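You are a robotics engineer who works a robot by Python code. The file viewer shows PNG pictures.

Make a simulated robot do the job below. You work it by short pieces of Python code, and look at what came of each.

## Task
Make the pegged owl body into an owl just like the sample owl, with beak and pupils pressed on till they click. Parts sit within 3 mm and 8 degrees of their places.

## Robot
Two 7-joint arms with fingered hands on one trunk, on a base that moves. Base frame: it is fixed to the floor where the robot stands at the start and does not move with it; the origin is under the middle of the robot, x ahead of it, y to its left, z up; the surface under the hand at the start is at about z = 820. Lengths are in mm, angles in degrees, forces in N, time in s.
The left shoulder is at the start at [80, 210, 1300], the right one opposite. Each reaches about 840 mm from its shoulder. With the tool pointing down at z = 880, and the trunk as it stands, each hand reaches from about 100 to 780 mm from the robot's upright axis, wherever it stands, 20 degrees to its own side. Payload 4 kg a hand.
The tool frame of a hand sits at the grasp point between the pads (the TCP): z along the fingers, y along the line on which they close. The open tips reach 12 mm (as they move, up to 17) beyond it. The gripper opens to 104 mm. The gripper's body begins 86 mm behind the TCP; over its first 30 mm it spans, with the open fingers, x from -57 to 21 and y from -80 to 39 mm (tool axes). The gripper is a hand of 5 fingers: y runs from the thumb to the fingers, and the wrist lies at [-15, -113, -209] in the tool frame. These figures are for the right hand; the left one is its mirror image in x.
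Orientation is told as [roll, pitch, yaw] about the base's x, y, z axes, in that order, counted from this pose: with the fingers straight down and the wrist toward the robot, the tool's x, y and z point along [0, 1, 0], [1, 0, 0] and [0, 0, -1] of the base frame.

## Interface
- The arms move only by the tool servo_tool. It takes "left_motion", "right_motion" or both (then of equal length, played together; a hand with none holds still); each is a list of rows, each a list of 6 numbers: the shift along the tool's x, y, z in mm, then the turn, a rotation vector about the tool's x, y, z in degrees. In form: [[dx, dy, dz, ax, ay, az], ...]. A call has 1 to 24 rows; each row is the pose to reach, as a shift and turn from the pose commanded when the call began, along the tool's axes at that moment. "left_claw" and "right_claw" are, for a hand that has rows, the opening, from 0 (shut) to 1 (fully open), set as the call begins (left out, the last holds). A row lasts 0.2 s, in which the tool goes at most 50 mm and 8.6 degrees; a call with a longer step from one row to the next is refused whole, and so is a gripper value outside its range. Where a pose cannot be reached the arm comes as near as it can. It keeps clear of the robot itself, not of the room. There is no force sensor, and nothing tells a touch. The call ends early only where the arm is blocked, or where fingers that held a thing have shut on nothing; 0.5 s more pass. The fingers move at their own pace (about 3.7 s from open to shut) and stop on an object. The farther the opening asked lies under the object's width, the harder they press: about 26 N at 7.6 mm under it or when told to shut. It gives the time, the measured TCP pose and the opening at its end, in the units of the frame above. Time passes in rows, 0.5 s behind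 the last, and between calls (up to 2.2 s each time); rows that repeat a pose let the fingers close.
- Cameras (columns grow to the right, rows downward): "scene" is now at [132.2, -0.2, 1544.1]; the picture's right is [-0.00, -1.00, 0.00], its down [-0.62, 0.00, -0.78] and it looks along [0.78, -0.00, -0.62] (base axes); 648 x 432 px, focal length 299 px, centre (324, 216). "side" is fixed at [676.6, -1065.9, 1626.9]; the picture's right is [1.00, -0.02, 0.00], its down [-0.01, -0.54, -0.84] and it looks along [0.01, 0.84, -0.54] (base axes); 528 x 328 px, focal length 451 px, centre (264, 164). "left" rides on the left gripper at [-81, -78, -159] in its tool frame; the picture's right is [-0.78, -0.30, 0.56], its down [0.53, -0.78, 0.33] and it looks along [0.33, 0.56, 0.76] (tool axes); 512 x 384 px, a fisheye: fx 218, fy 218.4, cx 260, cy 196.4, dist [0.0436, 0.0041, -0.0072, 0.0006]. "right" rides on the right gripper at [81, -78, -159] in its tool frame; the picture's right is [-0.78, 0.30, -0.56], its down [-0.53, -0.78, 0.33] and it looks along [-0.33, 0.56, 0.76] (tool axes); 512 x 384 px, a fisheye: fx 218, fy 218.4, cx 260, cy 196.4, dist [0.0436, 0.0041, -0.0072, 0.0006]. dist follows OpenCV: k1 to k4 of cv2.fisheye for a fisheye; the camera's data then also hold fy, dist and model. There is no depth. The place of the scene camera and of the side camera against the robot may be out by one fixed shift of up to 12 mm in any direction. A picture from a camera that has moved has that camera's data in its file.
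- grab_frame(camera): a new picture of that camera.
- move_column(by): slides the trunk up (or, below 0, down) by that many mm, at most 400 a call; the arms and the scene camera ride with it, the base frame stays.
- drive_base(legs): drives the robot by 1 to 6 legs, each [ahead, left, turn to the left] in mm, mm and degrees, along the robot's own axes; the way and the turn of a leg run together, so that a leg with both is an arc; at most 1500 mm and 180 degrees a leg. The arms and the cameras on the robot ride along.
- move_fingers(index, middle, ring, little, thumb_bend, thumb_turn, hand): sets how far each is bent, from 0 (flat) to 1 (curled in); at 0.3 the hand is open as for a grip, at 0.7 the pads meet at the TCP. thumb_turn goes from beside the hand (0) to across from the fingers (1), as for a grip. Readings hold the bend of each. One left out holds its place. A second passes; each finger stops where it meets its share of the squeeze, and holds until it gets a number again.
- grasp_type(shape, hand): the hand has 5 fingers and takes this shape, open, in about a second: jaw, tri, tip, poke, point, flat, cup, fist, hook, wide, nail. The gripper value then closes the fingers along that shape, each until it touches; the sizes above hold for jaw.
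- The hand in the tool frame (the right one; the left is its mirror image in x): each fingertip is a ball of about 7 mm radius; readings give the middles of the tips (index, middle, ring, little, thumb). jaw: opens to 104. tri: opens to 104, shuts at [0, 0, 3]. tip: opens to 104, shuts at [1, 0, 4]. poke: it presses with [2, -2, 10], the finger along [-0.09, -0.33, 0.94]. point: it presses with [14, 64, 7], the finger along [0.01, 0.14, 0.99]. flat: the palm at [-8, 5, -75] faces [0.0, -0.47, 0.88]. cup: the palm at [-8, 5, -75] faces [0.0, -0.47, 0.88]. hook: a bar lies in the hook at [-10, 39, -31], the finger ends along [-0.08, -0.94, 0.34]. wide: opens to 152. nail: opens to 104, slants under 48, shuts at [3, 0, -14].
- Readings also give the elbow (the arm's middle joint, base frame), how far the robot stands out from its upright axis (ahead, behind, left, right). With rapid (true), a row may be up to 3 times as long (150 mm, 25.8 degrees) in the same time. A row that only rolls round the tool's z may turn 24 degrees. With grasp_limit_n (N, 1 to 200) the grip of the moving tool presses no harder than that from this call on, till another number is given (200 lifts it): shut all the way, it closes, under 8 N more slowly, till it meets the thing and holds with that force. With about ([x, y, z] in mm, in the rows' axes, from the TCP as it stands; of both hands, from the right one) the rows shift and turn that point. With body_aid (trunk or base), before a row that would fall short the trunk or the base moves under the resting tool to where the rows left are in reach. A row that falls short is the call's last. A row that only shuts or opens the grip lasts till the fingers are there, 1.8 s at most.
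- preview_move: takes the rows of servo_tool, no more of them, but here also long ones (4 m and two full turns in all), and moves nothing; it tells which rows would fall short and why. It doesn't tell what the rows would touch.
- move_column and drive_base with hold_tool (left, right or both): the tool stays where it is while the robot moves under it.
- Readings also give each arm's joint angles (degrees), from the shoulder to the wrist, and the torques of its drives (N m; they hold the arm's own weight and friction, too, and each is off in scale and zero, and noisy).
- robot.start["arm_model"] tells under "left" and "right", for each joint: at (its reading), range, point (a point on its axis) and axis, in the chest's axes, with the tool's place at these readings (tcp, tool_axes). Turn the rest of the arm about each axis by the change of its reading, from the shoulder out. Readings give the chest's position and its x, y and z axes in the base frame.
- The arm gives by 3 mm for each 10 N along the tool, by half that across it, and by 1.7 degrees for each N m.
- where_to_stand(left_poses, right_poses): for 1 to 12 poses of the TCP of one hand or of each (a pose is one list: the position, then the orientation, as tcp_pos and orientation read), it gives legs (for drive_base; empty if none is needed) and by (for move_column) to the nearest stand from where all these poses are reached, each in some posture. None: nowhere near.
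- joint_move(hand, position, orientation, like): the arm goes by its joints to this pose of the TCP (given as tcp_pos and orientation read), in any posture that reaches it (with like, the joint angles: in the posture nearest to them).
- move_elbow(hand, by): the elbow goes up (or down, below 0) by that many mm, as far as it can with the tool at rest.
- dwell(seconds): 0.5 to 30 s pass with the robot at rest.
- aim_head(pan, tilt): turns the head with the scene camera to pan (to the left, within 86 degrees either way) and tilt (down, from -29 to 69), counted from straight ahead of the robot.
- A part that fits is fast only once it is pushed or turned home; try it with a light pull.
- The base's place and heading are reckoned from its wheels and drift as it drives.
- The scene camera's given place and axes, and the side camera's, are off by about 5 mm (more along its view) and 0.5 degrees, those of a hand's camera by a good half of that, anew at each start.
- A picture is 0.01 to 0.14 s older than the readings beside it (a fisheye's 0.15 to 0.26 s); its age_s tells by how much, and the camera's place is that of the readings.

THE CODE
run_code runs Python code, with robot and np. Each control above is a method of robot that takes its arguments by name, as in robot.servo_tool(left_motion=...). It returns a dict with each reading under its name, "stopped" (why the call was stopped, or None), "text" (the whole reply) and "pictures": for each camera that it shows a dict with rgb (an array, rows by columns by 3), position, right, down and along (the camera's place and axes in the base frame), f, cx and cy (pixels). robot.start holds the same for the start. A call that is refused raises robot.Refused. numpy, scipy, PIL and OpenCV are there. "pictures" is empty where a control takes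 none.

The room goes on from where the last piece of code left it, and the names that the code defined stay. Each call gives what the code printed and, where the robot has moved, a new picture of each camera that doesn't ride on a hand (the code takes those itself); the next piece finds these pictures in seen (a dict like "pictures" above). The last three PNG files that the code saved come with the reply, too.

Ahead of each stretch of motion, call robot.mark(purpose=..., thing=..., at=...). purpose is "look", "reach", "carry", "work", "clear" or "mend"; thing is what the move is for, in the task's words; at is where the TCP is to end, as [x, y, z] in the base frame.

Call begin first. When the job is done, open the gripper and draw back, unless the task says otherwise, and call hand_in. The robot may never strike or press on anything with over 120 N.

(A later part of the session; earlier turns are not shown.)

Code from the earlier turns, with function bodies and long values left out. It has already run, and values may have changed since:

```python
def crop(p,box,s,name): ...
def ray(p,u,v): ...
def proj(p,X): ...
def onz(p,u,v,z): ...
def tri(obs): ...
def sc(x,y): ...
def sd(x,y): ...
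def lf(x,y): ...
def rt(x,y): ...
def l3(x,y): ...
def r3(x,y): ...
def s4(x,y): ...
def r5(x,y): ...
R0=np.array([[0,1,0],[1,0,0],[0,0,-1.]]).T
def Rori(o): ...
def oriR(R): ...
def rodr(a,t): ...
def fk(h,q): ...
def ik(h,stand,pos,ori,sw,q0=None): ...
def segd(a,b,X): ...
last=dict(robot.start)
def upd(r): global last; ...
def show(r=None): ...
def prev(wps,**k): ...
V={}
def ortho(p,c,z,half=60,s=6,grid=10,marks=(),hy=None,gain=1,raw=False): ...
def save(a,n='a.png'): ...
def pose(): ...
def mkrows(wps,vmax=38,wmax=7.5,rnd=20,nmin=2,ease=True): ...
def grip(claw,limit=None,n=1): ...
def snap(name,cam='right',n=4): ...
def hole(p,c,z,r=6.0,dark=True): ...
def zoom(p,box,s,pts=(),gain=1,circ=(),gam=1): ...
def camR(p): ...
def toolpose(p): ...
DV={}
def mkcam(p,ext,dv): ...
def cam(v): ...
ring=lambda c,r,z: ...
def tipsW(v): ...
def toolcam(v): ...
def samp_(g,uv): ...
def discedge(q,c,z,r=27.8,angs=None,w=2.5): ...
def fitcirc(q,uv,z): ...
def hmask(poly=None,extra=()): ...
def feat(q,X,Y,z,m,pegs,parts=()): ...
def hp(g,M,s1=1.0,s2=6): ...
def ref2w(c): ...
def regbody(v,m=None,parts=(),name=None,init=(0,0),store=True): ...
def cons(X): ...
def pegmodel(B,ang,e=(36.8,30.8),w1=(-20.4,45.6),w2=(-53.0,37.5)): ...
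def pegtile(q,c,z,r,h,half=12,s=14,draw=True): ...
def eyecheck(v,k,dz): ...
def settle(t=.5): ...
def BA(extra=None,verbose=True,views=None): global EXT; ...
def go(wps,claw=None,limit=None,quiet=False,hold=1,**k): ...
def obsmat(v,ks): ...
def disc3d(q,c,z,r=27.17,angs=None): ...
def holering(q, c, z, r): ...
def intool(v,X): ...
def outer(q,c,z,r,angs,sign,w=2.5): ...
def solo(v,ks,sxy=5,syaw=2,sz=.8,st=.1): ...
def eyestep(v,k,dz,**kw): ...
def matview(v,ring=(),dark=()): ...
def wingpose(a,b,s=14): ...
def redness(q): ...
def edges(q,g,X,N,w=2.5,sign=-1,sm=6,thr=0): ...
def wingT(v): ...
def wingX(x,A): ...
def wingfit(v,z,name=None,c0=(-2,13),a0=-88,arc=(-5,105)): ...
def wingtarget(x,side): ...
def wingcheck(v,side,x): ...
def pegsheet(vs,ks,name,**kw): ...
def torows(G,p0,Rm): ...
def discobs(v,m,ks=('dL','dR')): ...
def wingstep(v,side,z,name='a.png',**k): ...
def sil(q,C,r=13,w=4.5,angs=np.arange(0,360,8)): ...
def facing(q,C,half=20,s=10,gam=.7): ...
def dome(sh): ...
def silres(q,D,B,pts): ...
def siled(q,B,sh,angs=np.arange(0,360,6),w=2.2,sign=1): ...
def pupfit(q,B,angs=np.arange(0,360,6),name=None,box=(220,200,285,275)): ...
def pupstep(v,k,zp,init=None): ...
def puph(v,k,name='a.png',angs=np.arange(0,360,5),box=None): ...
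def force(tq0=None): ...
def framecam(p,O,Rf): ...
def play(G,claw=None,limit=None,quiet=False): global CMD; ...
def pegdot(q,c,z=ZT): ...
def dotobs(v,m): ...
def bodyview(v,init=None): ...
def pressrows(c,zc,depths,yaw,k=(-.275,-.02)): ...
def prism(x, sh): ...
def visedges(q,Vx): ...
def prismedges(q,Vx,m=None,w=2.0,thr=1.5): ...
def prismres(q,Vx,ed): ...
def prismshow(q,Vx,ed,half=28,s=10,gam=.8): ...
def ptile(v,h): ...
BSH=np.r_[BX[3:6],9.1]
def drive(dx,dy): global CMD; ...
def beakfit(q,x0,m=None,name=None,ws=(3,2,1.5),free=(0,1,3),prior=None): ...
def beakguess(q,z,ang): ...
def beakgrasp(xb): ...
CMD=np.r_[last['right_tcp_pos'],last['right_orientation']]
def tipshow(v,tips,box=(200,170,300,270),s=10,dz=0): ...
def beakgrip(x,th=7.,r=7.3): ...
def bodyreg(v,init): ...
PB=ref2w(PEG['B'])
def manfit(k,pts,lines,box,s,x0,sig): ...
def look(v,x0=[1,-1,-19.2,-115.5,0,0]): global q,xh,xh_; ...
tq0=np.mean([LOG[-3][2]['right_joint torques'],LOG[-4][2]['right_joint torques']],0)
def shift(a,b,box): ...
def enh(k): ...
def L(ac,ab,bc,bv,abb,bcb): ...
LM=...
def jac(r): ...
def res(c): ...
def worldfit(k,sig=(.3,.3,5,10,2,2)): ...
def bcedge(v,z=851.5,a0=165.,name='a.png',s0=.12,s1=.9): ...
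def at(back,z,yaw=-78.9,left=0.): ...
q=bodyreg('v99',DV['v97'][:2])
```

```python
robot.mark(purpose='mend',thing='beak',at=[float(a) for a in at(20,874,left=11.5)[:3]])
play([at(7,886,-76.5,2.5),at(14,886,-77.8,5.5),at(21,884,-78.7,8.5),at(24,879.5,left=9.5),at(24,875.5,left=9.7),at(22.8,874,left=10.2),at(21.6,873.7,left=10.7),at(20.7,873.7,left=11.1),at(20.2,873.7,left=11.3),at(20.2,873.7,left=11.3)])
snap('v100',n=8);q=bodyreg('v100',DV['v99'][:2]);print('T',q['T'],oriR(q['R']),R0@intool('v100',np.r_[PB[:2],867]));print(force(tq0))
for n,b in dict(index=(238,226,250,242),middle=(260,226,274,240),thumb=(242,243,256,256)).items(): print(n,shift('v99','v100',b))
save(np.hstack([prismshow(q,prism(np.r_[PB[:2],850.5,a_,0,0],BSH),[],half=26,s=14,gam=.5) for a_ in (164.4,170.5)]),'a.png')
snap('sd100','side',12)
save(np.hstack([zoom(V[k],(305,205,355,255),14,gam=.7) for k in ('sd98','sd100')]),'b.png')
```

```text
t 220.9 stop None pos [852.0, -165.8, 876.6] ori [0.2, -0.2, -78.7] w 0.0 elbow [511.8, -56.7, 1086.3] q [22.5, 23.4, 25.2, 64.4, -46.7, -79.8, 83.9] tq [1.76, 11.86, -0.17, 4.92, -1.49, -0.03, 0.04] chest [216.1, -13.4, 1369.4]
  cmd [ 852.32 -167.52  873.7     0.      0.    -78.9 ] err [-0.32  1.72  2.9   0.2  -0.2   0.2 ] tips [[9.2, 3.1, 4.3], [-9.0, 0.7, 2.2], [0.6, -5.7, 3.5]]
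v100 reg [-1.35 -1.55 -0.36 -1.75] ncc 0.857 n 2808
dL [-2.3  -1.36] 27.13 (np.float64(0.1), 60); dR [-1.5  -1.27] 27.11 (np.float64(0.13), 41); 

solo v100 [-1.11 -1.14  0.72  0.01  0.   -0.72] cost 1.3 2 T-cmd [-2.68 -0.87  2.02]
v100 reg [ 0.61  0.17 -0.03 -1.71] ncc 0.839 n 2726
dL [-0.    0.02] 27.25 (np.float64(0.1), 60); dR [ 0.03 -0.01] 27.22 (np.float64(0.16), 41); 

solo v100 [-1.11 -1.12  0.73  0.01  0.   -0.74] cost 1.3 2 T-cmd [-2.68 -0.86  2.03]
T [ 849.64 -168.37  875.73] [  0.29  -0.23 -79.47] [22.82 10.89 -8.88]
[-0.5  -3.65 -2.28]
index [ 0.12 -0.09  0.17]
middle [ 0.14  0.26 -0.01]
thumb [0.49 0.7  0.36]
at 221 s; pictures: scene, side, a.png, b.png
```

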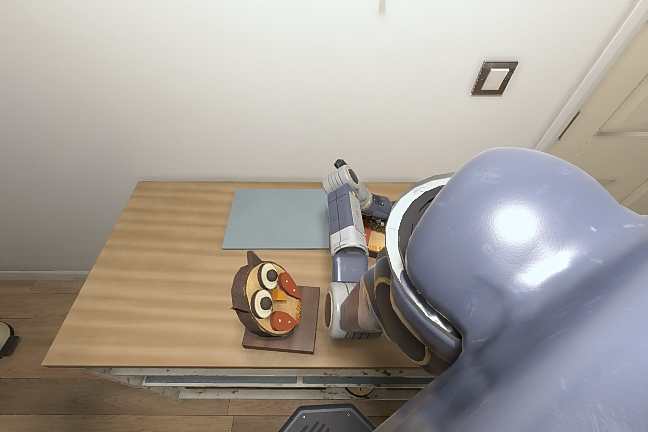

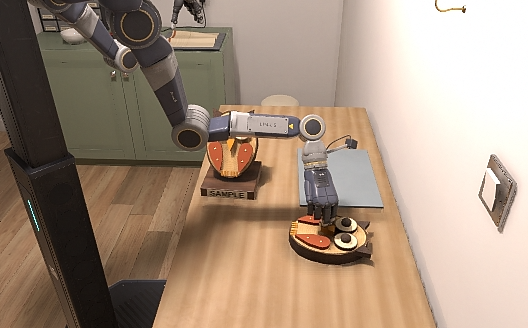

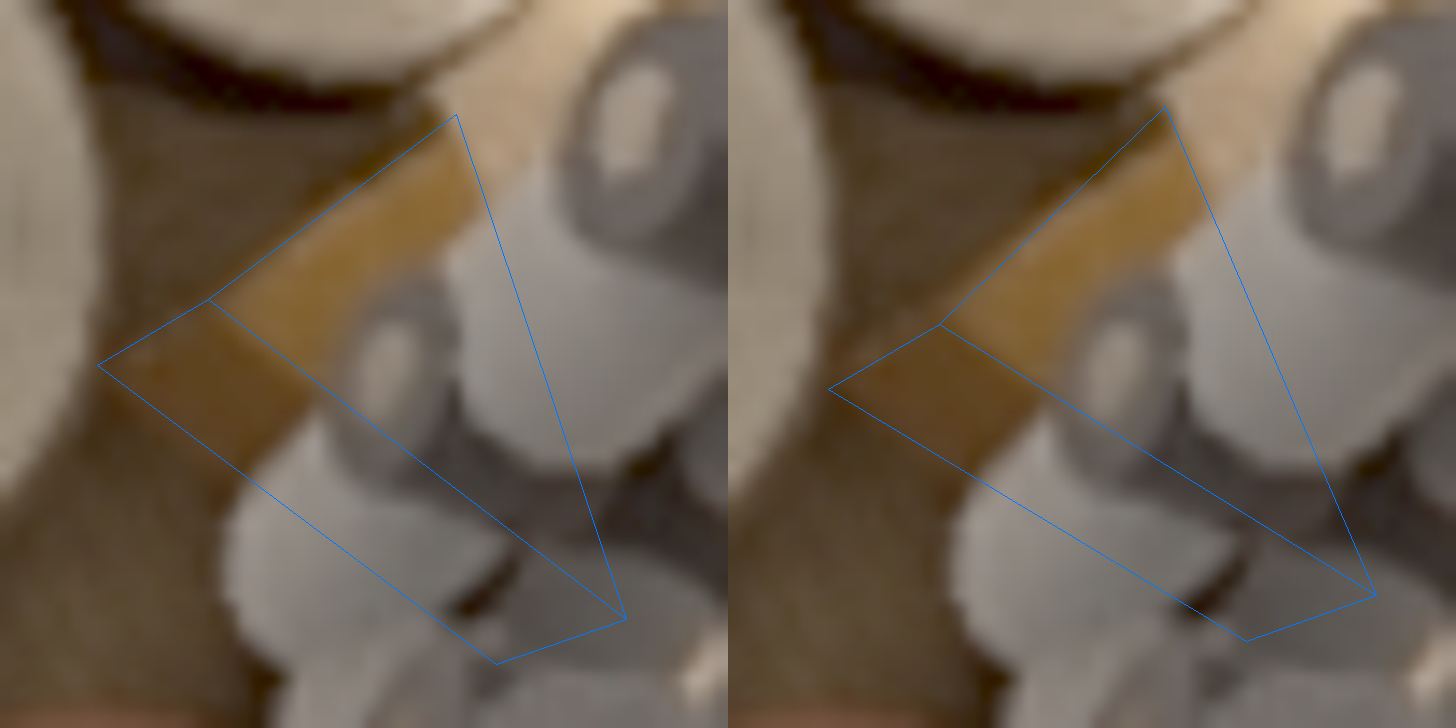

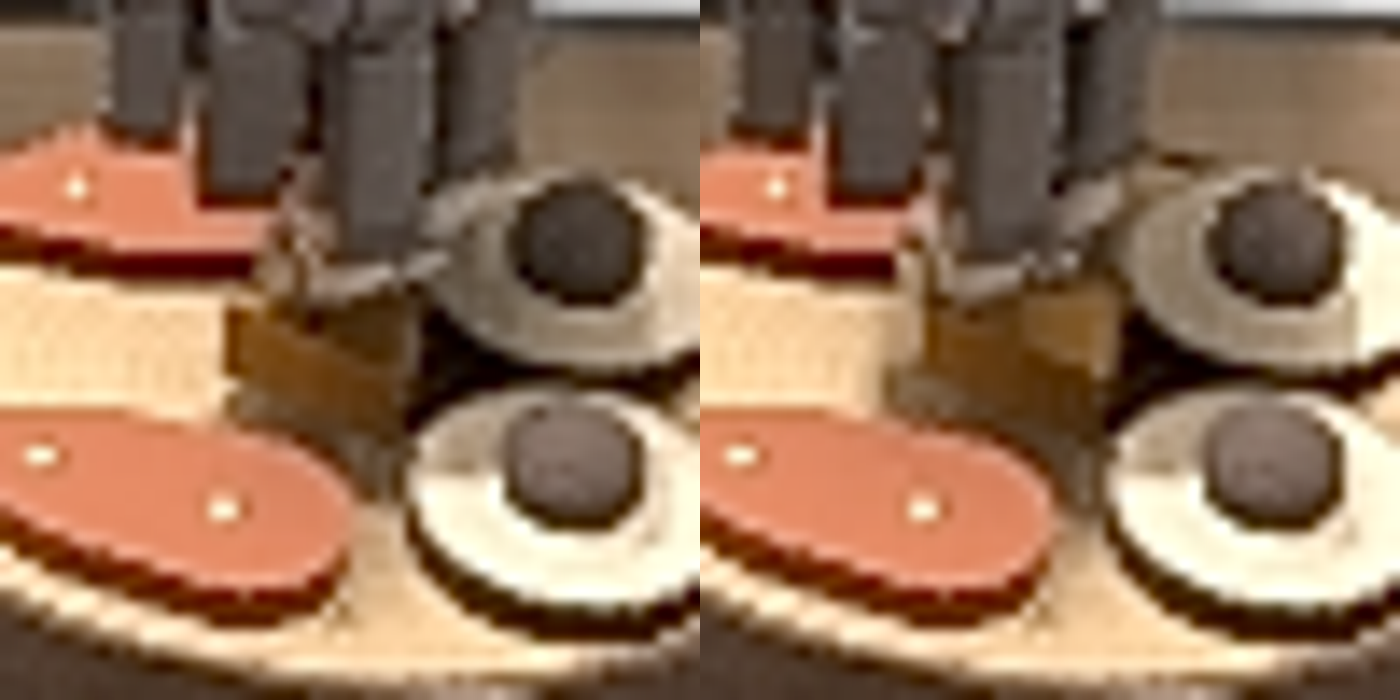

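```python
xn=np.r_[PB[:2],850.5,164.8,0,0];g,yw,wd=beakgrip(xn,th=11.5);yw-=360;print(g,yw,wd)
c0=g+[2.8,3.6]
robot.mark(purpose='reach',thing='beak',at=[float(c0[0]),float(c0[1]),872.])
play([at(23,875.5,left=11),at(24,879.5,left=10.5),at(22,884.5,-78.3,9.5)],quiet=True)
go([([(CMD[0]+c0[0])/2,(CMD[1]+c0[1])/2,887],-75.5),([*c0,885],yw),([*c0,876],yw)],claw=.19,limit=9,vmax=7,wmax=3,rnd=2,hold=1)
snap('v101',n=8);q=bodyreg('v101',DV['v99'][:2]);print('T',q['T'],oriR(q['R']),R0@intool('v101',np.r_[PB[:2],867]));print(force(tq0))
box=(226,216,270,252);enh('v101').save('a.png')
save(prismshow(q,prism(xn,BSH),[],half=32,s=16,gam=.55),'b.png')
```

```text
[ 865.08 -188.81] -73.29999999999995 17.929117289708245
t 223.9 stop None pos [869.7, -185.4, 880.8] ori [0.1, -0.4, -73.4] w 22.7 elbow [521.4, -61.0, 1090.2] q [26.3, 24.9, 25.0, 63.3, -46.5, -74.9, 76.5] tq [-0.54, 11.46, -0.8, 3.52, 0.53, 0.35, 0.07] chest [216.1, -12.9, 1370.3]
  cmd [ 867.88 -185.21  876.      0.      0.    -73.3 ] err [ 1.82 -0.19  4.8   0.1  -0.4  -0.1 ] tips [[8.6, 17.0, 2.4], [-9.1, 15.8, 3.6], [-0.2, -17.0, 3.3]]
v101 reg [-0.13  0.74  0.85  0.55] ncc 0.854 n 2894
dL [-0.27  0.48] 27.34 (np.float64(0.13), 60); dR [0.65 0.32] 27.18 (np.float64(0.15), 30); 
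L1 [-0.37  0.7 ]; L2 [-0.24  0.75]; 
solo v101 [-3.54 -4.5  -0.74  0.01  0.13 -0.23] cost 16.4 4 T-cmd [-0.32 -4.02  3.86]
v101 reg [-0.24  0.14  0.56  0.09] ncc 0.873 n 2917
dL [-0.3  -0.23] 27.21 (np.float64(0.14), 60); dR [ 0.46 -0.05] 27.02 (np.float64(0.15), 30); 
L1 [-0.09  0.06]; L2 [0.12 0.23]; 
solo v101 [-3.55 -4.5  -0.72  0.01  0.13 -0.25] cost 17.5 4 T-cmd [-0.32 -4.02  3.87]
T [ 867.56 -189.23  879.87] [  0.03  -0.47 -73.54] [ -1.33  -2.77 -12.86]
[ 1.59  2.13 -8.16]
at 224 s; pictures: scene, side, a.png, b.png
```

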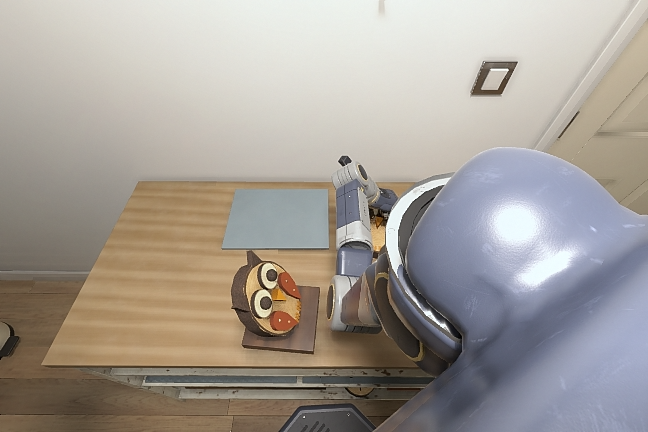

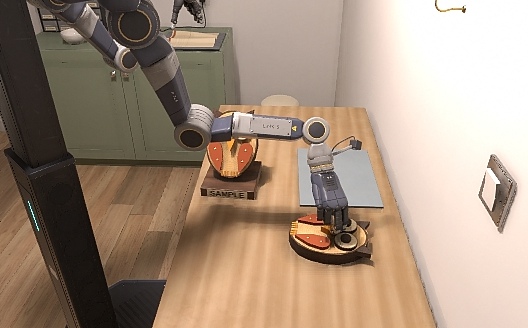

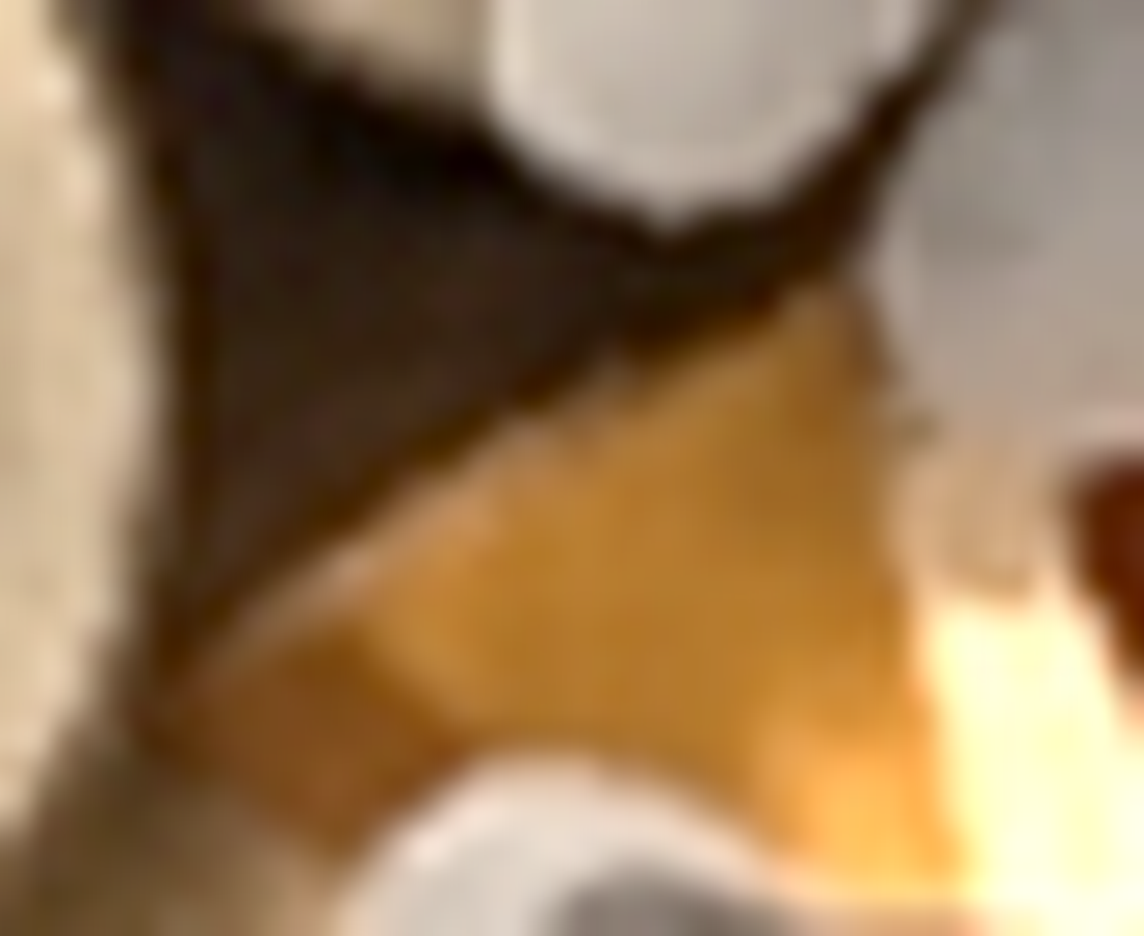

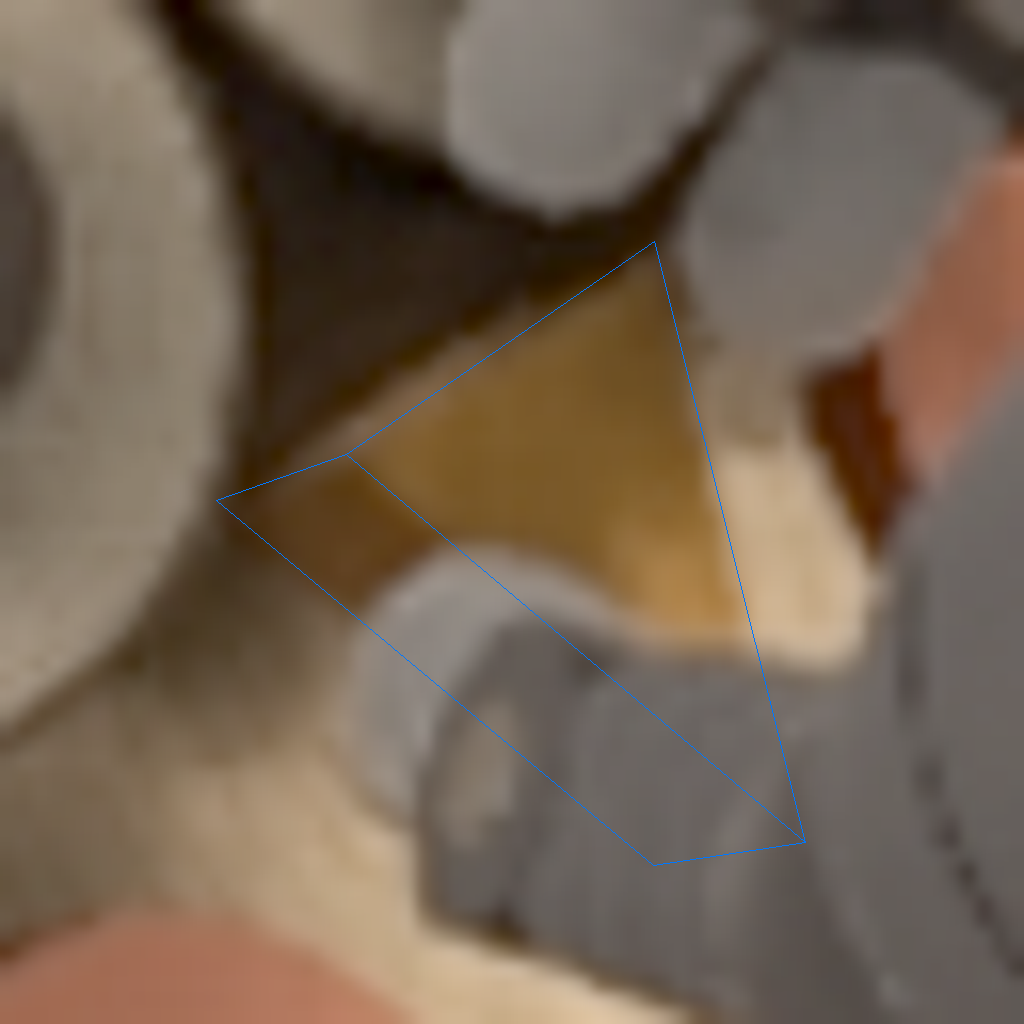

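```python
c1=c0+[-1.2,-.9]
play([[c0[0]-.8,c0[1]-.4,880,0,0,yw],[*c1,881.5,0,0,yw],[*c1,880.5,0,0,yw],[*c1,878.5,0,0,yw],[*c1,876.8,0,0,yw],[*c1,875.6,0,0,yw],[*c1,875.3,0,0,yw]],claw=.225)
snap('v102',n=8);q=bodyreg('v102',DV['v101'][:2]);print('T',q['T'],oriR(q['R']),R0@intool('v102',np.r_[PB[:2],867]));print(force(tq0))
box=(226,216,270,252);enh('v102').save('a.png')
save(prismshow(q,prism(xn,BSH),[],half=32,s=16,gam=.55),'b.png')
```

```text
t 225.4 stop None pos [865.8, -186.9, 877.4] ori [0.1, 0.0, -73.2] w 23.3 elbow [515.5, -63.6, 1092.8] q [26.2, 24.0, 25.2, 64.0, -45.8, -74.7, 76.4] tq [0.33, 13.75, -0.89, 5.61, -1.0, 0.26, 0.08] chest [217.2, -13.8, 1370.0]
  cmd [ 866.68 -186.11  875.3     0.      0.    -73.3 ] err [-0.88 -0.79  2.1   0.1   0.    0.1 ] tips [[9.3, 17.8, 3.6], [-7.4, 19.5, 4.1], [0.7, -18.6, 2.4]]
v102 reg [-0.93  0.18  0.49 -0.15] ncc 0.846 n 2963
dL [-1.16 -0.01] 27.21 (np.float64(0.1), 60); dR [-0.5  -0.07] 27.15 (np.float64(0.12), 31); 
L1 [-1.32  0.01]; L2 [-1.06  0.26]; 
solo v102 [-2.65 -4.72 -0.4  -0.01  0.11 -0.17] cost 11.9 4 T-cmd [-2.45 -4.19  1.09]
v102 reg [-0.26  0.16  0.52  0.07] ncc 0.855 n 2944
dL [-0.19 -0.15] 27.13 (np.float64(0.11), 60); dR [ 0.29 -0.01] 27.11 (np.float64(0.12), 31); 
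L1 [-0.15 -0.06]; L2 [0.14 0.27]; 
solo v102 [-2.63 -4.71 -0.36 -0.01  0.1  -0.16] cost 11.1 4 T-cmd [-2.43 -4.18  1.13]
T [ 864.25 -190.3   876.43] [  0.05   0.08 -73.55] [-1.29  0.7  -9.43]
[ 0.15 -0.47 -0.42]
at 225 s; pictures: scene, side, a.png, b.png
```

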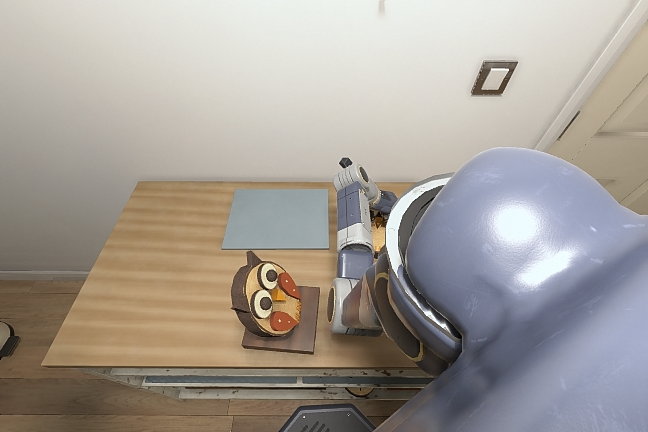

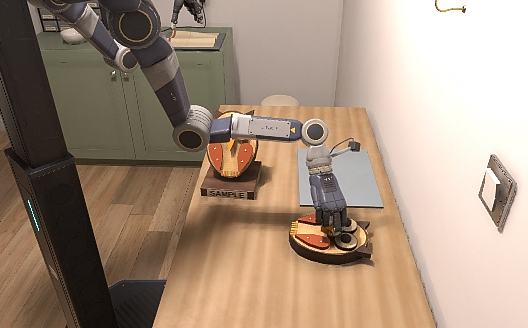

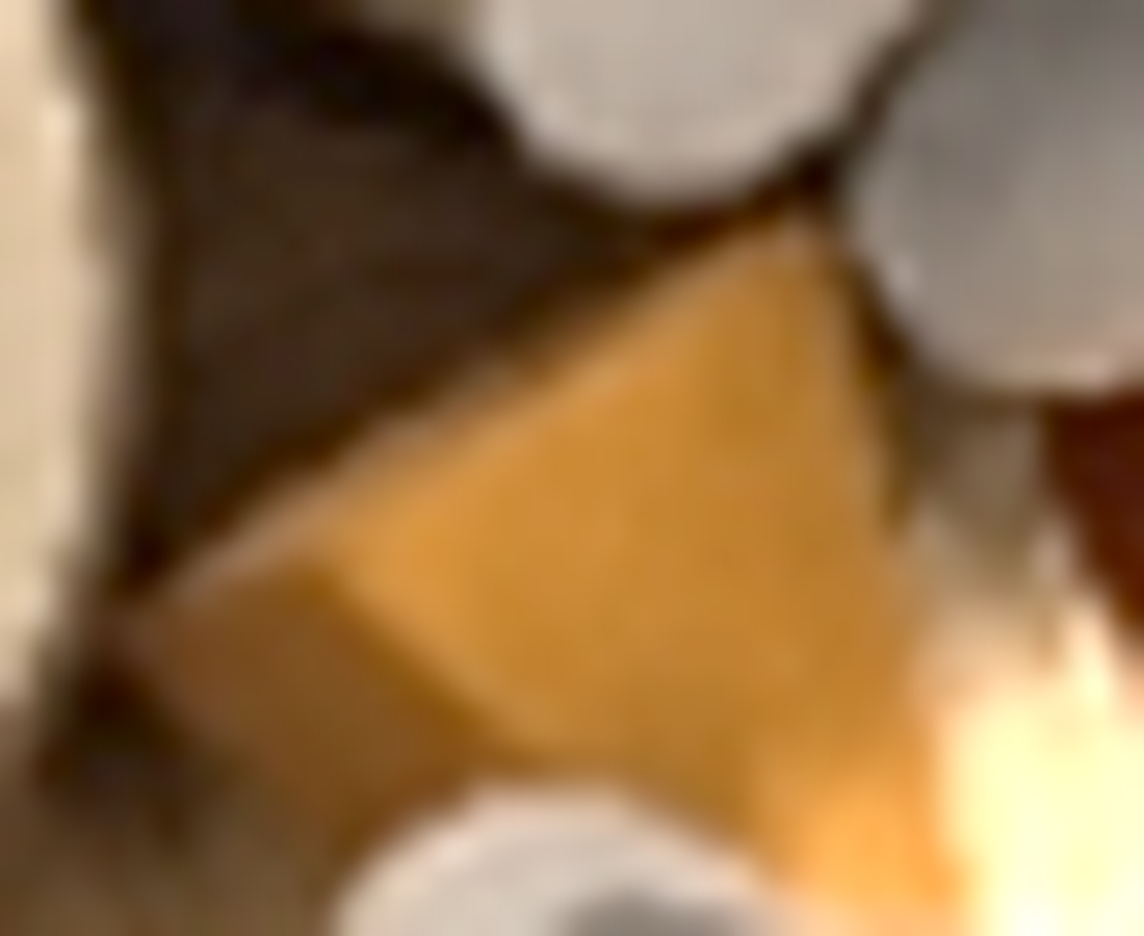

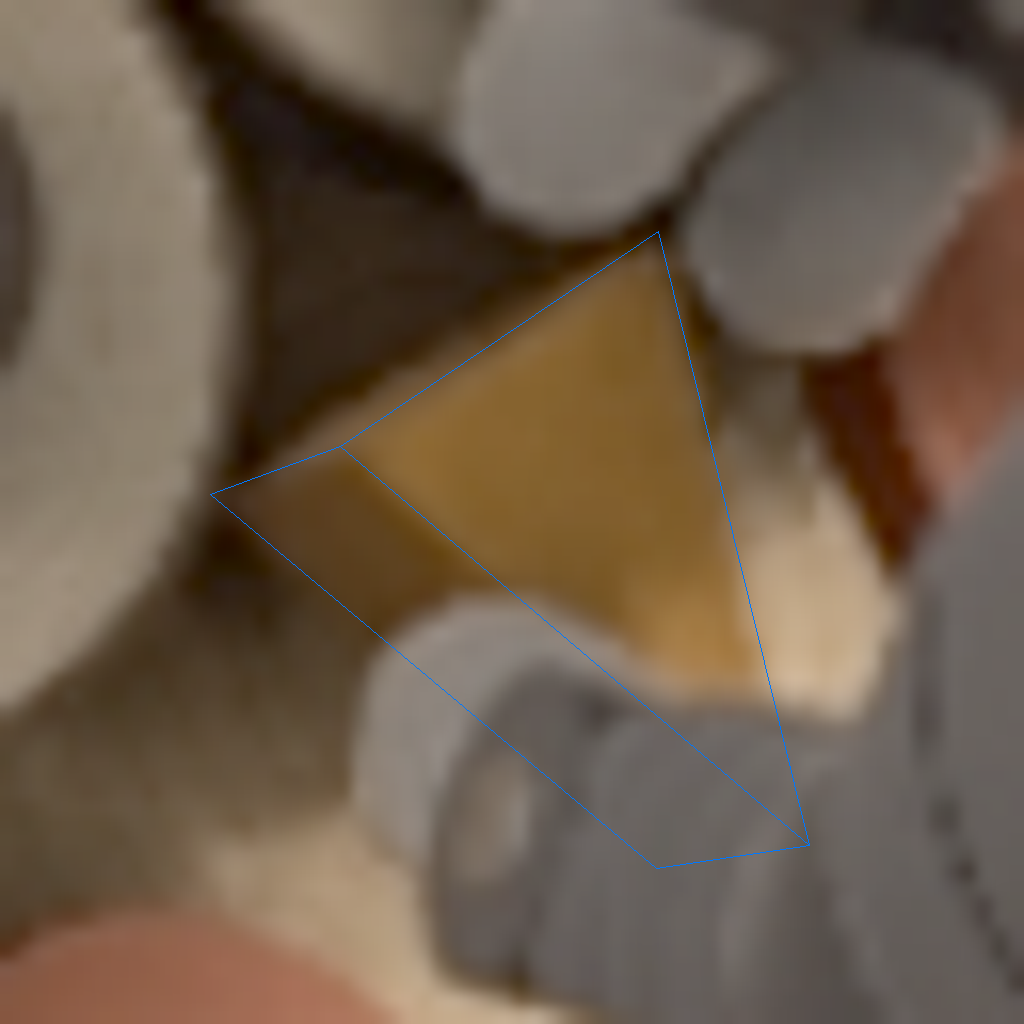

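```python
LM['v102']=L([(845,300),(882,470),(920,650),(950,790),(975,890)],[(740,272),(600,365),(420,475)],[(345,585),(420,655),(490,718)],[(220,592)],[(220,555),(380,432)],[(170,695),(310,815)])
x=worldfit('v102')
robot.mark(purpose='work',thing='beak',at=[float(c1[0]),float(c1[1]),878.])
c2=c1+[.1,.5]
play([[*c2,z_,0,0,yw] for z_ in (874.6,873.9,873.7,873.7,873.7)],claw=.06,limit=3)
snap('v103',n=8);q=bodyreg('v103',DV['v102'][:2]);print('T',q['T'],oriR(q['R']),R0@intool('v103',np.r_[PB[:2],867]));print(force(tq0),last['right_bend'])
enh('v103').save('a.png')
play([[*c2,z_,0,0,yw] for z_ in (874.8,876,877.2,878,878)])
snap('v104',n=8);q=bodyreg('v104',DV['v103'][:2]);print('T',q['T'],oriR(q['R']),R0@intool('v104',np.r_[PB[:2],867]));print(force(tq0),last['right_bend'])
enh('v104').save('b.png')
save(prismshow(q,prism(xn,BSH),[],half=32,s=16,gam=.55),'c.png')
```

```text
v102 [ 864.23 -188.74  850.26  164.5     0.07   -1.63] [0.2  0.27 0.52 0.71 0.72 0.84] [-0.3 -0.1  0.3  0.5  0.3 -0.2 -0.1  0.8 -0.5 -0.   0.1  0.7 -1.6  0.3 -0.2 -0.3 -1.1  0.3 -0.1 -0.6  0.  -0.8]
t 227.0 stop None pos [866.8, -186.1, 876.3] ori [0.1, 0.0, -73.2] w 14.1 elbow [519.6, -62.7, 1090.8] q [26.3, 24.2, 25.2, 63.5, -45.9, -74.5, 76.6] tq [0.64, 12.65, -0.68, 4.99, -0.66, 0.31, 0.03] chest [216.9, -13.7, 1370.0]
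  cmd [ 866.78 -185.61  873.7     0.      0.    -73.3 ] err [ 0.02 -0.49  2.6   0.1   0.    0.1 ] tips [[9.1, 11.0, 4.2], [-8.4, 13.6, 5.0], [0.5, -15.1, 2.6]]
v103 reg [ 0.05 -0.65  1.35 -0.07] ncc 0.861 n 2913
dL [-0.09 -0.95] 27.47 (np.float64(0.08), 60); dR [ 0.72 -1.37] 27.27 (np.float64(0.1), 30); 
L1 [-0.54 -0.71]; L2 [-0.75 -0.57]; 
solo v103 [-2.99 -4.54 -1.65 -0.02  0.1  -0.24] cost 17.1 4 T-cmd [-2.34 -3.94  1.26]
v103 reg [-0.16  0.12  0.51 -0.19] ncc 0.862 n 2868
dL [-0.23 -0.22] 27.2 (np.float64(0.09), 60); dR [ 0.42 -0.02] 27.02 (np.float64(0.09), 31); 
L1 [-0.06 -0.02]; L2 [0.   0.28]; 
solo v103 [-2.99 -4.54 -1.65 -0.02  0.1  -0.25] cost 17.4 4 T-cmd [-2.34 -3.94  1.26]
T [ 864.44 -189.55  874.96] [  0.08  -0.04 -73.58] [-0.65  0.31 -7.96]
[ 0.82 -0.71 -3.34] [0.67, 0.64, 0.99, 1.0, 0.64, 1.0]
t 228.5 stop None pos [867.1, -186.4, 879.0] ori [0.0, 0.0, -73.5] w 11.7 elbow [518.5, -62.9, 1086.7] q [26.1, 24.1, 25.1, 64.1, -45.8, -75.0, 76.3] tq [-0.07, 13.69, -1.06, 5.28, -0.59, 0.3, 0.04] chest [217.1, -13.9, 1370.0]
  cmd [ 866.78 -185.61  878.      0.      0.    -73.3 ] err [ 0.32 -0.79  1.    0.    0.   -0.2 ] tips [[8.2, 9.5, 2.7], [-8.2, 13.1, 4.3], [-0.1, -13.1, 2.8]]
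v104 reg [ 0.2  -0.07  1.26  0.36] ncc 0.848 n 2927
dL [ 0.29 -0.23] 27.35 (np.float64(0.09), 60); dR [ 0.93 -0.73] 27.4 (np.float64(0.14), 31); 
L1 [-0.2  -0.14]; L2 [0.05 0.04]; 
solo v104 [-3.6  -4.82 -1.18  0.03  0.13 -0.22] cost 14.0 4 T-cmd [-2.5  -3.58 -0.12]
v104 reg [-0.27  0.15  0.59  0.1 ] ncc 0.85 n 2919
dL [-0.18 -0.13] 27.16 (np.float64(0.1), 60); dR [ 0.33 -0.12] 27.19 (np.float64(0.15), 31); 
L1 [-0.21 -0.04]; L2 [0.2  0.27]; 
solo v104 [-3.59 -4.81 -1.16  0.02  0.13 -0.22] cost 14.4 4 T-cmd [-2.49 -3.57 -0.1 ]
T [ 864.29 -189.18  877.9 ] [  0.04  -0.   -73.56] [ -0.25   0.35 -10.9 ]
[ 0.35  0.73 -1.51] [0.68, 0.65, 0.99, 1.0, 0.65, 1.0]
at 228 s; pictures: scene, side, a.png, b.png, c.png
```

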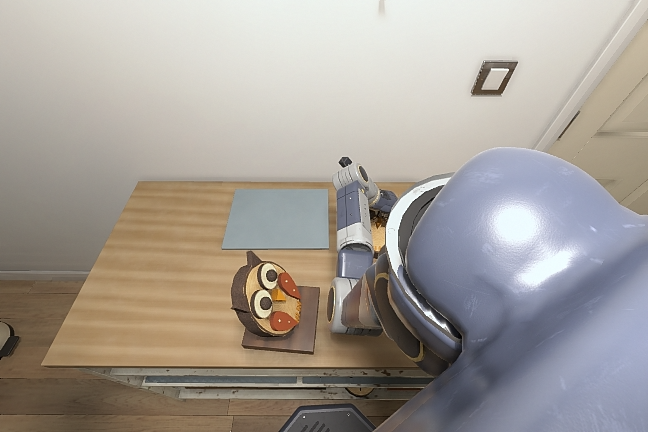

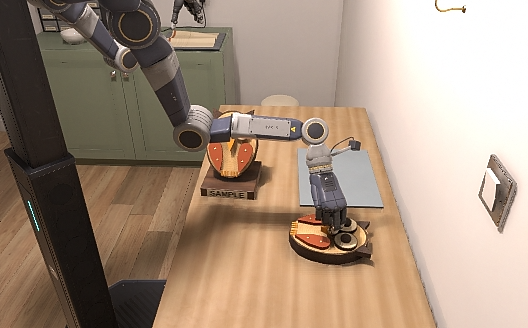

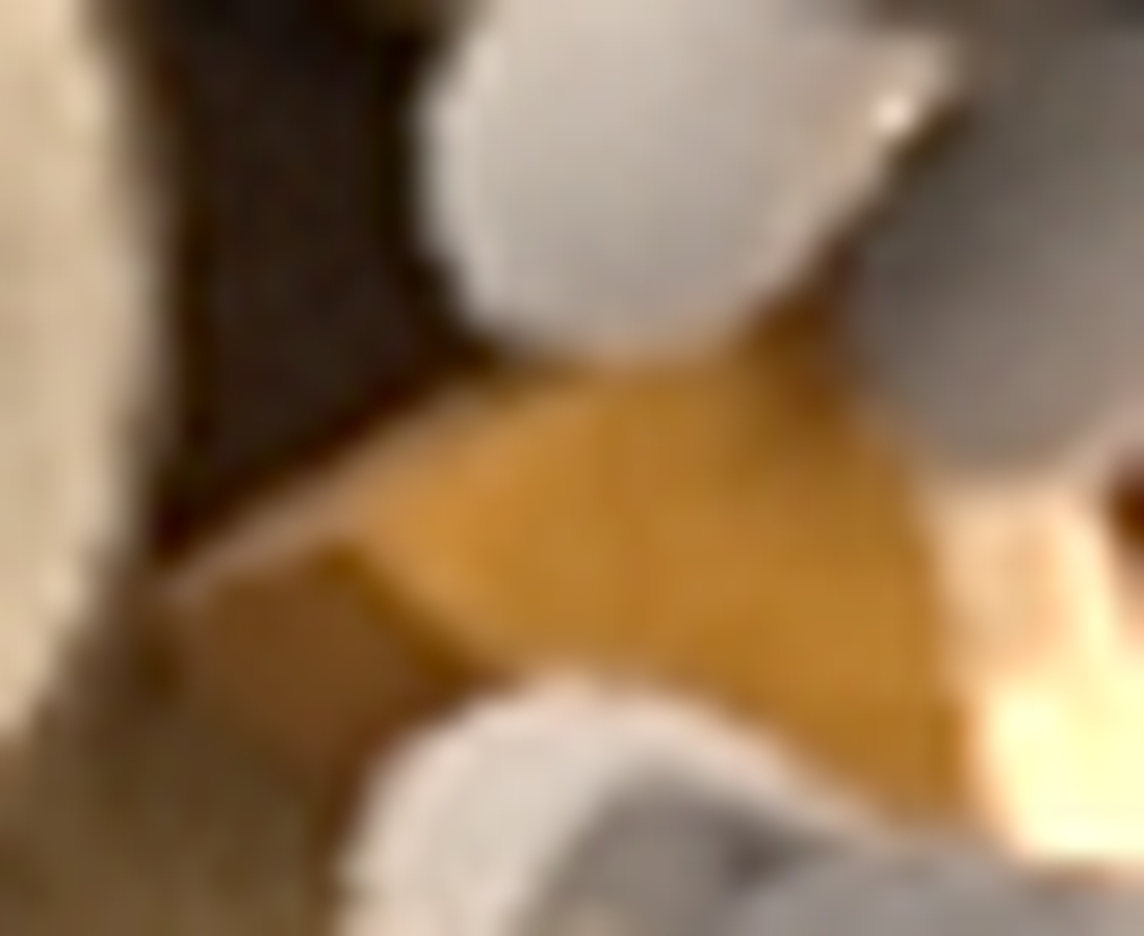

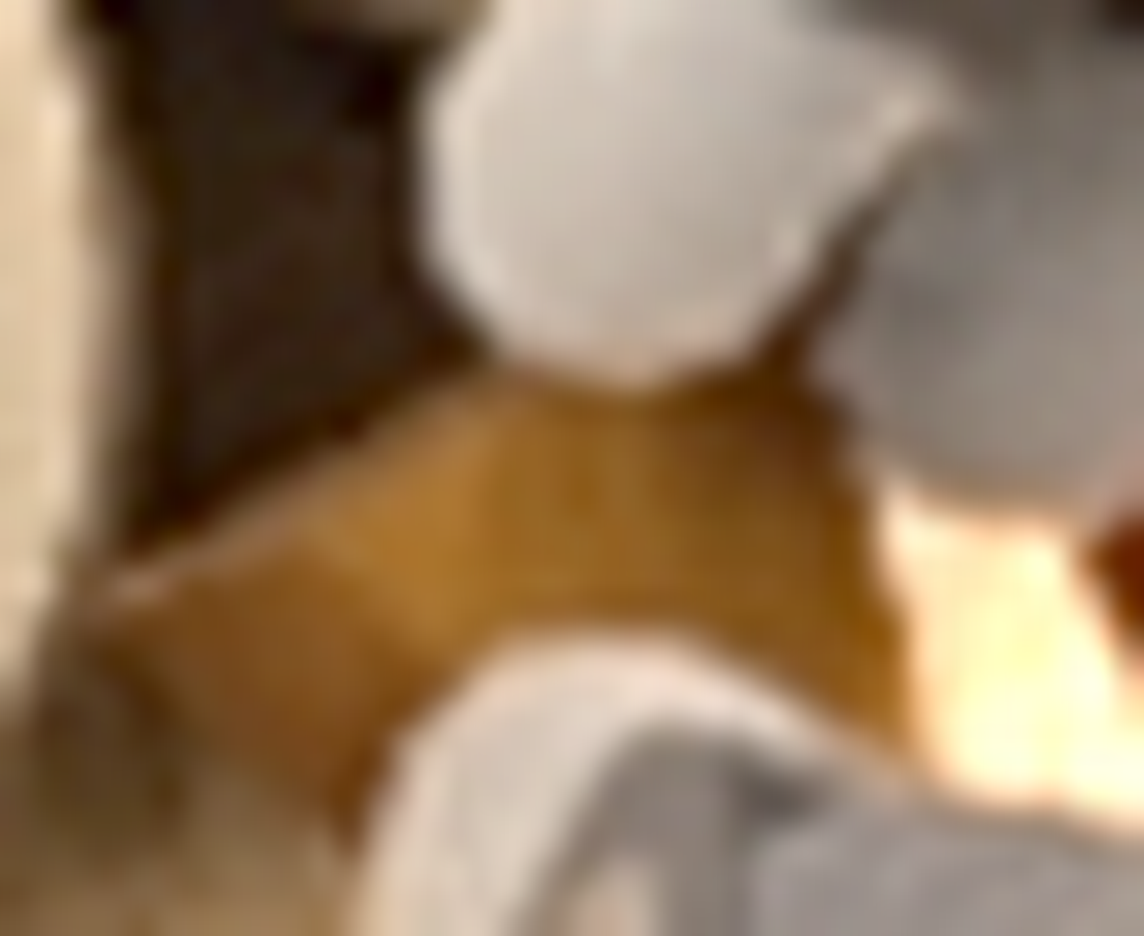

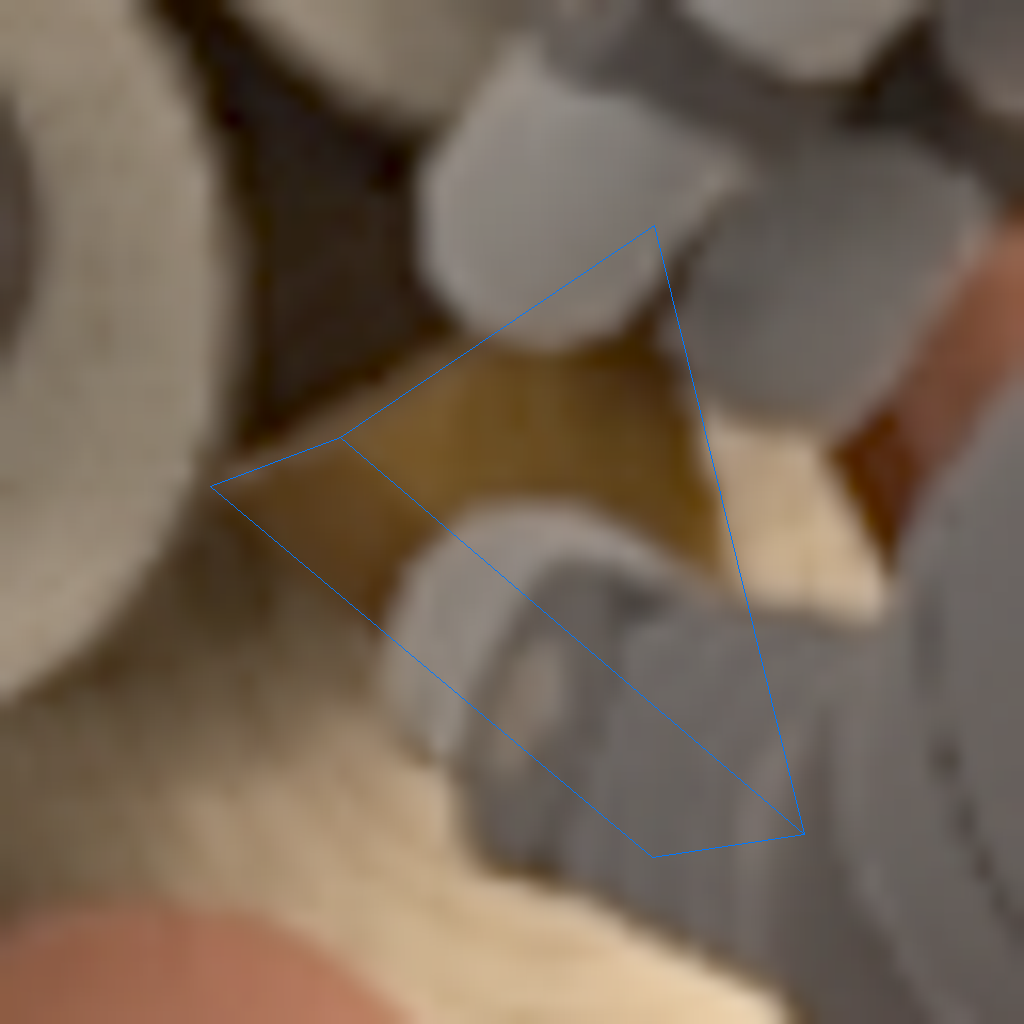

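```python
c3=c2+3.1*np.array([.959,.283])
robot.mark(purpose='reach',thing='beak',at=[float(c3[0]),float(c3[1]),870.5])
r=upd(robot.move_fingers(index=.67,middle=.60,thumb_bend=.61,hand='right'));print(r['right_fingertips'],r['right_bend'],r['stopped'])
play([[*(c2+c3)/2,879,0,0,yw],[*c3,879,0,0,yw],[*c3,877.5,0,0,yw],[*c3,875,0,0,yw],[*c3,872.5,0,0,yw],[*c3,870.8,0,0,yw],[*c3,870.2,0,0,yw]])
snap('v105',n=8);q=bodyreg('v105',DV['v104'][:2]);print('T',q['T'],oriR(q['R']),R0@intool('v105',np.r_[PB[:2],867]));print(force(tq0),last['right_bend'])
save(prismshow(q,prism(xn,BSH),[],half=32,s=16,gam=.55),'c.png')
```

```text
[[8.9, 11.6, 3.6], [-9.8, 15.5, 2.6], [-24.8, -6.3, -61.2], [-36.6, -7.0, -67.5], [-2.3, -18.8, 3.1]] [0.67, 0.64, 0.99, 1.0, 0.62, 1.0] None
t 231.4 stop None pos [869.9, -184.2, 870.5] ori [0.0, 0.1, -73.4] w 16.1 elbow [523.1, -63.4, 1091.9] q [26.4, 24.6, 25.1, 62.2, -46.3, -73.8, 77.4] tq [0.57, 12.51, -0.76, 4.97, -0.84, -0.07, 0.02] chest [217.5, -13.8, 1370.0]
  cmd [ 869.75 -184.74  870.2     0.      0.    -73.3 ] err [ 0.15  0.54  0.3   0.    0.1  -0.1 ] tips [[6.8, 10.1, 4.0], [-11.1, 19.7, 4.2], [-2.3, -18.8, 3.1]]
v105 reg [-1.04  0.08 -0.1  -0.77] ncc 0.854 n 2766
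dL [-1.64  0.07] 27.12 (np.float64(0.08), 56); dR [-0.92  0.2 ] 27.04 (np.float64(0.14), 27); 
L1 [-1.52 -0.1 ]; L2 [-1.1   0.17]; 
solo v105 [-2.21 -4.8   0.21  0.01  0.12 -0.19] cost 11.8 4 T-cmd [-2.68 -3.65  1.61]
v105 reg [-0.14  0.17  0.32 -0.16] ncc 0.856 n 2762
dL [-0.23 -0.11] 27.15 (np.float64(0.06), 56); dR [0.29 0.03] 27.06 (np.float64(0.13), 27); 
L1 [-0.11 -0.1 ]; L2 [0.21 0.25]; 
solo v105 [-2.21 -4.8   0.23  0.01  0.12 -0.2 ] cost 11.9 4 T-cmd [-2.68 -3.64  1.63]
T [ 867.08 -188.38  871.83] [  0.12  -0.05 -73.53] [-0.27 -2.55 -4.82]
[-1.07 -0.41 -1.67] [0.68, 0.6, 0.99, 1.0, 0.61, 1.0]
at 231 s; pictures: scene, side, c.png
```

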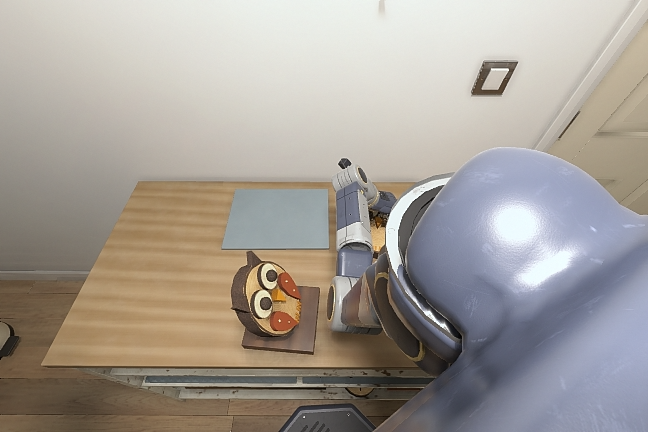

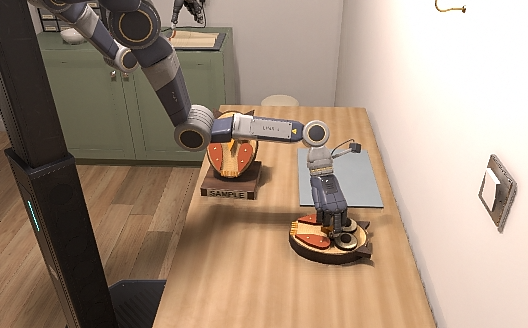

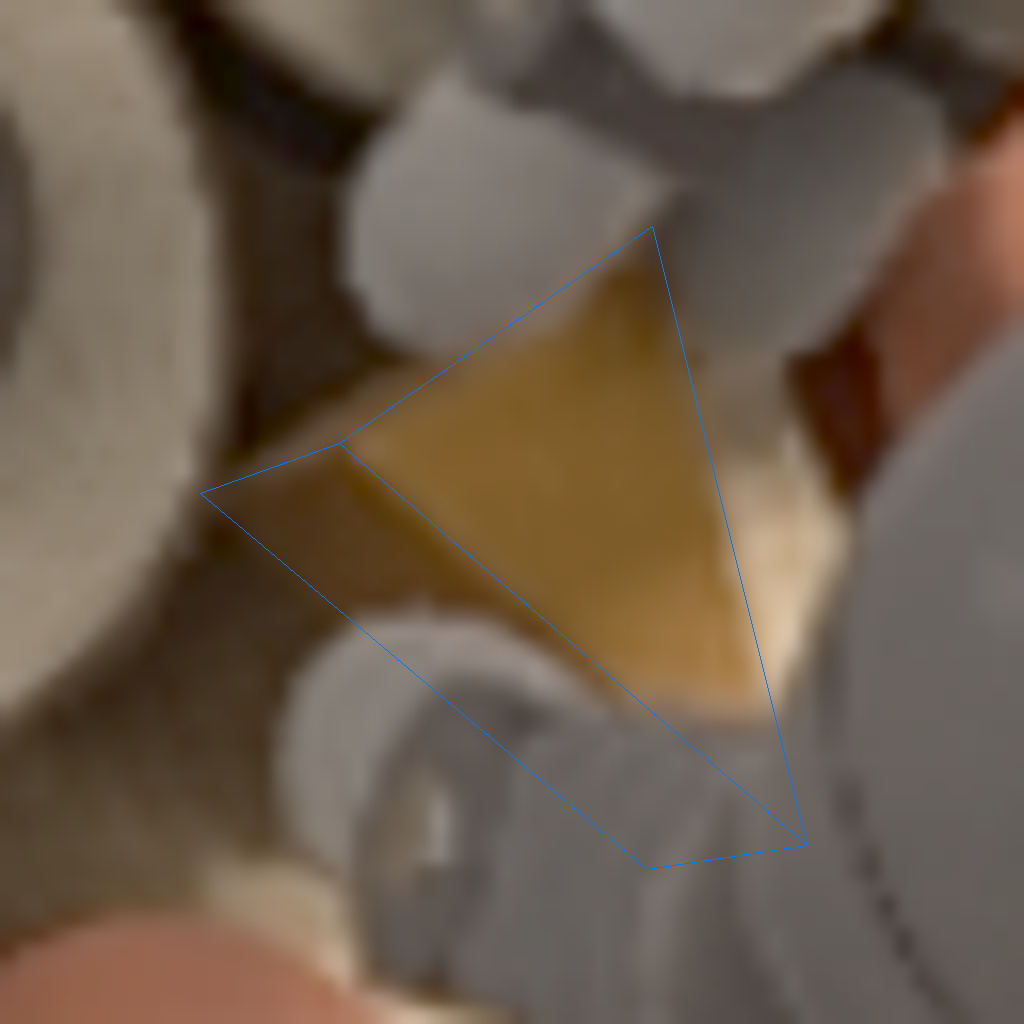

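```python
robot.mark(purpose='work',thing='beak',at=[float(c3[0]),float(c3[1]),874.5])
r=upd(robot.move_fingers(index=.69,middle=.69,thumb_bend=.70,hand='right'));print(r['right_fingertips'],r['right_bend'],r['stopped'],force(tq0))
snap('v106',n=8);q=bodyreg('v106',DV['v105'][:2]);print('T',q['T'],oriR(q['R']),R0@intool('v106',np.r_[PB[:2],867]))
save(prismshow(q,prism(xn,BSH),[],half=32,s=16,gam=.55),'a.png')
```

```text
[[6.8, 10.1, 4.0], [-10.8, 18.2, 3.2], [-24.8, -6.3, -61.2], [-36.6, -7.0, -67.5], [-3.0, -19.0, 3.1]] [0.68, 0.62, 0.99, 1.0, 0.62, 1.0] None [-1.79  0.06 -1.01]
v106 reg [-0.01 -0.44  0.9  -0.01] ncc 0.868 n 2766
dL [-0.14 -0.72] 27.3 (np.float64(0.11), 55); dR [ 0.46 -1.09] 27.26 (np.float64(0.1), 27); 
L1 [-0.3 -0.6]; L2 [-0.26 -0.38]; 
solo v106 [-2.42 -4.55 -0.93  0.03  0.11 -0.12] cost 10.3 4 T-cmd [-3.1  -3.48  0.3 ]
v106 reg [-0.27  0.25  0.45  0.2 ] ncc 0.866 n 2744
dL [-0.23 -0.1 ] 27.14 (np.float64(0.11), 55); dR [ 0.34 -0.06] 27.07 (np.float64(0.07), 27); 
L1 [-0.05 -0.05]; L2 [0.11 0.24]; 
solo v106 [-2.43 -4.55 -0.91  0.02  0.11 -0.13] cost 11.1 4 T-cmd [-3.11 -3.48  0.31]
T [ 866.65 -188.22  870.51] [  0.09  -0.02 -73.46] [ 0.   -2.18 -3.51]
at 233 s; pictures: scene, side, a.png
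```

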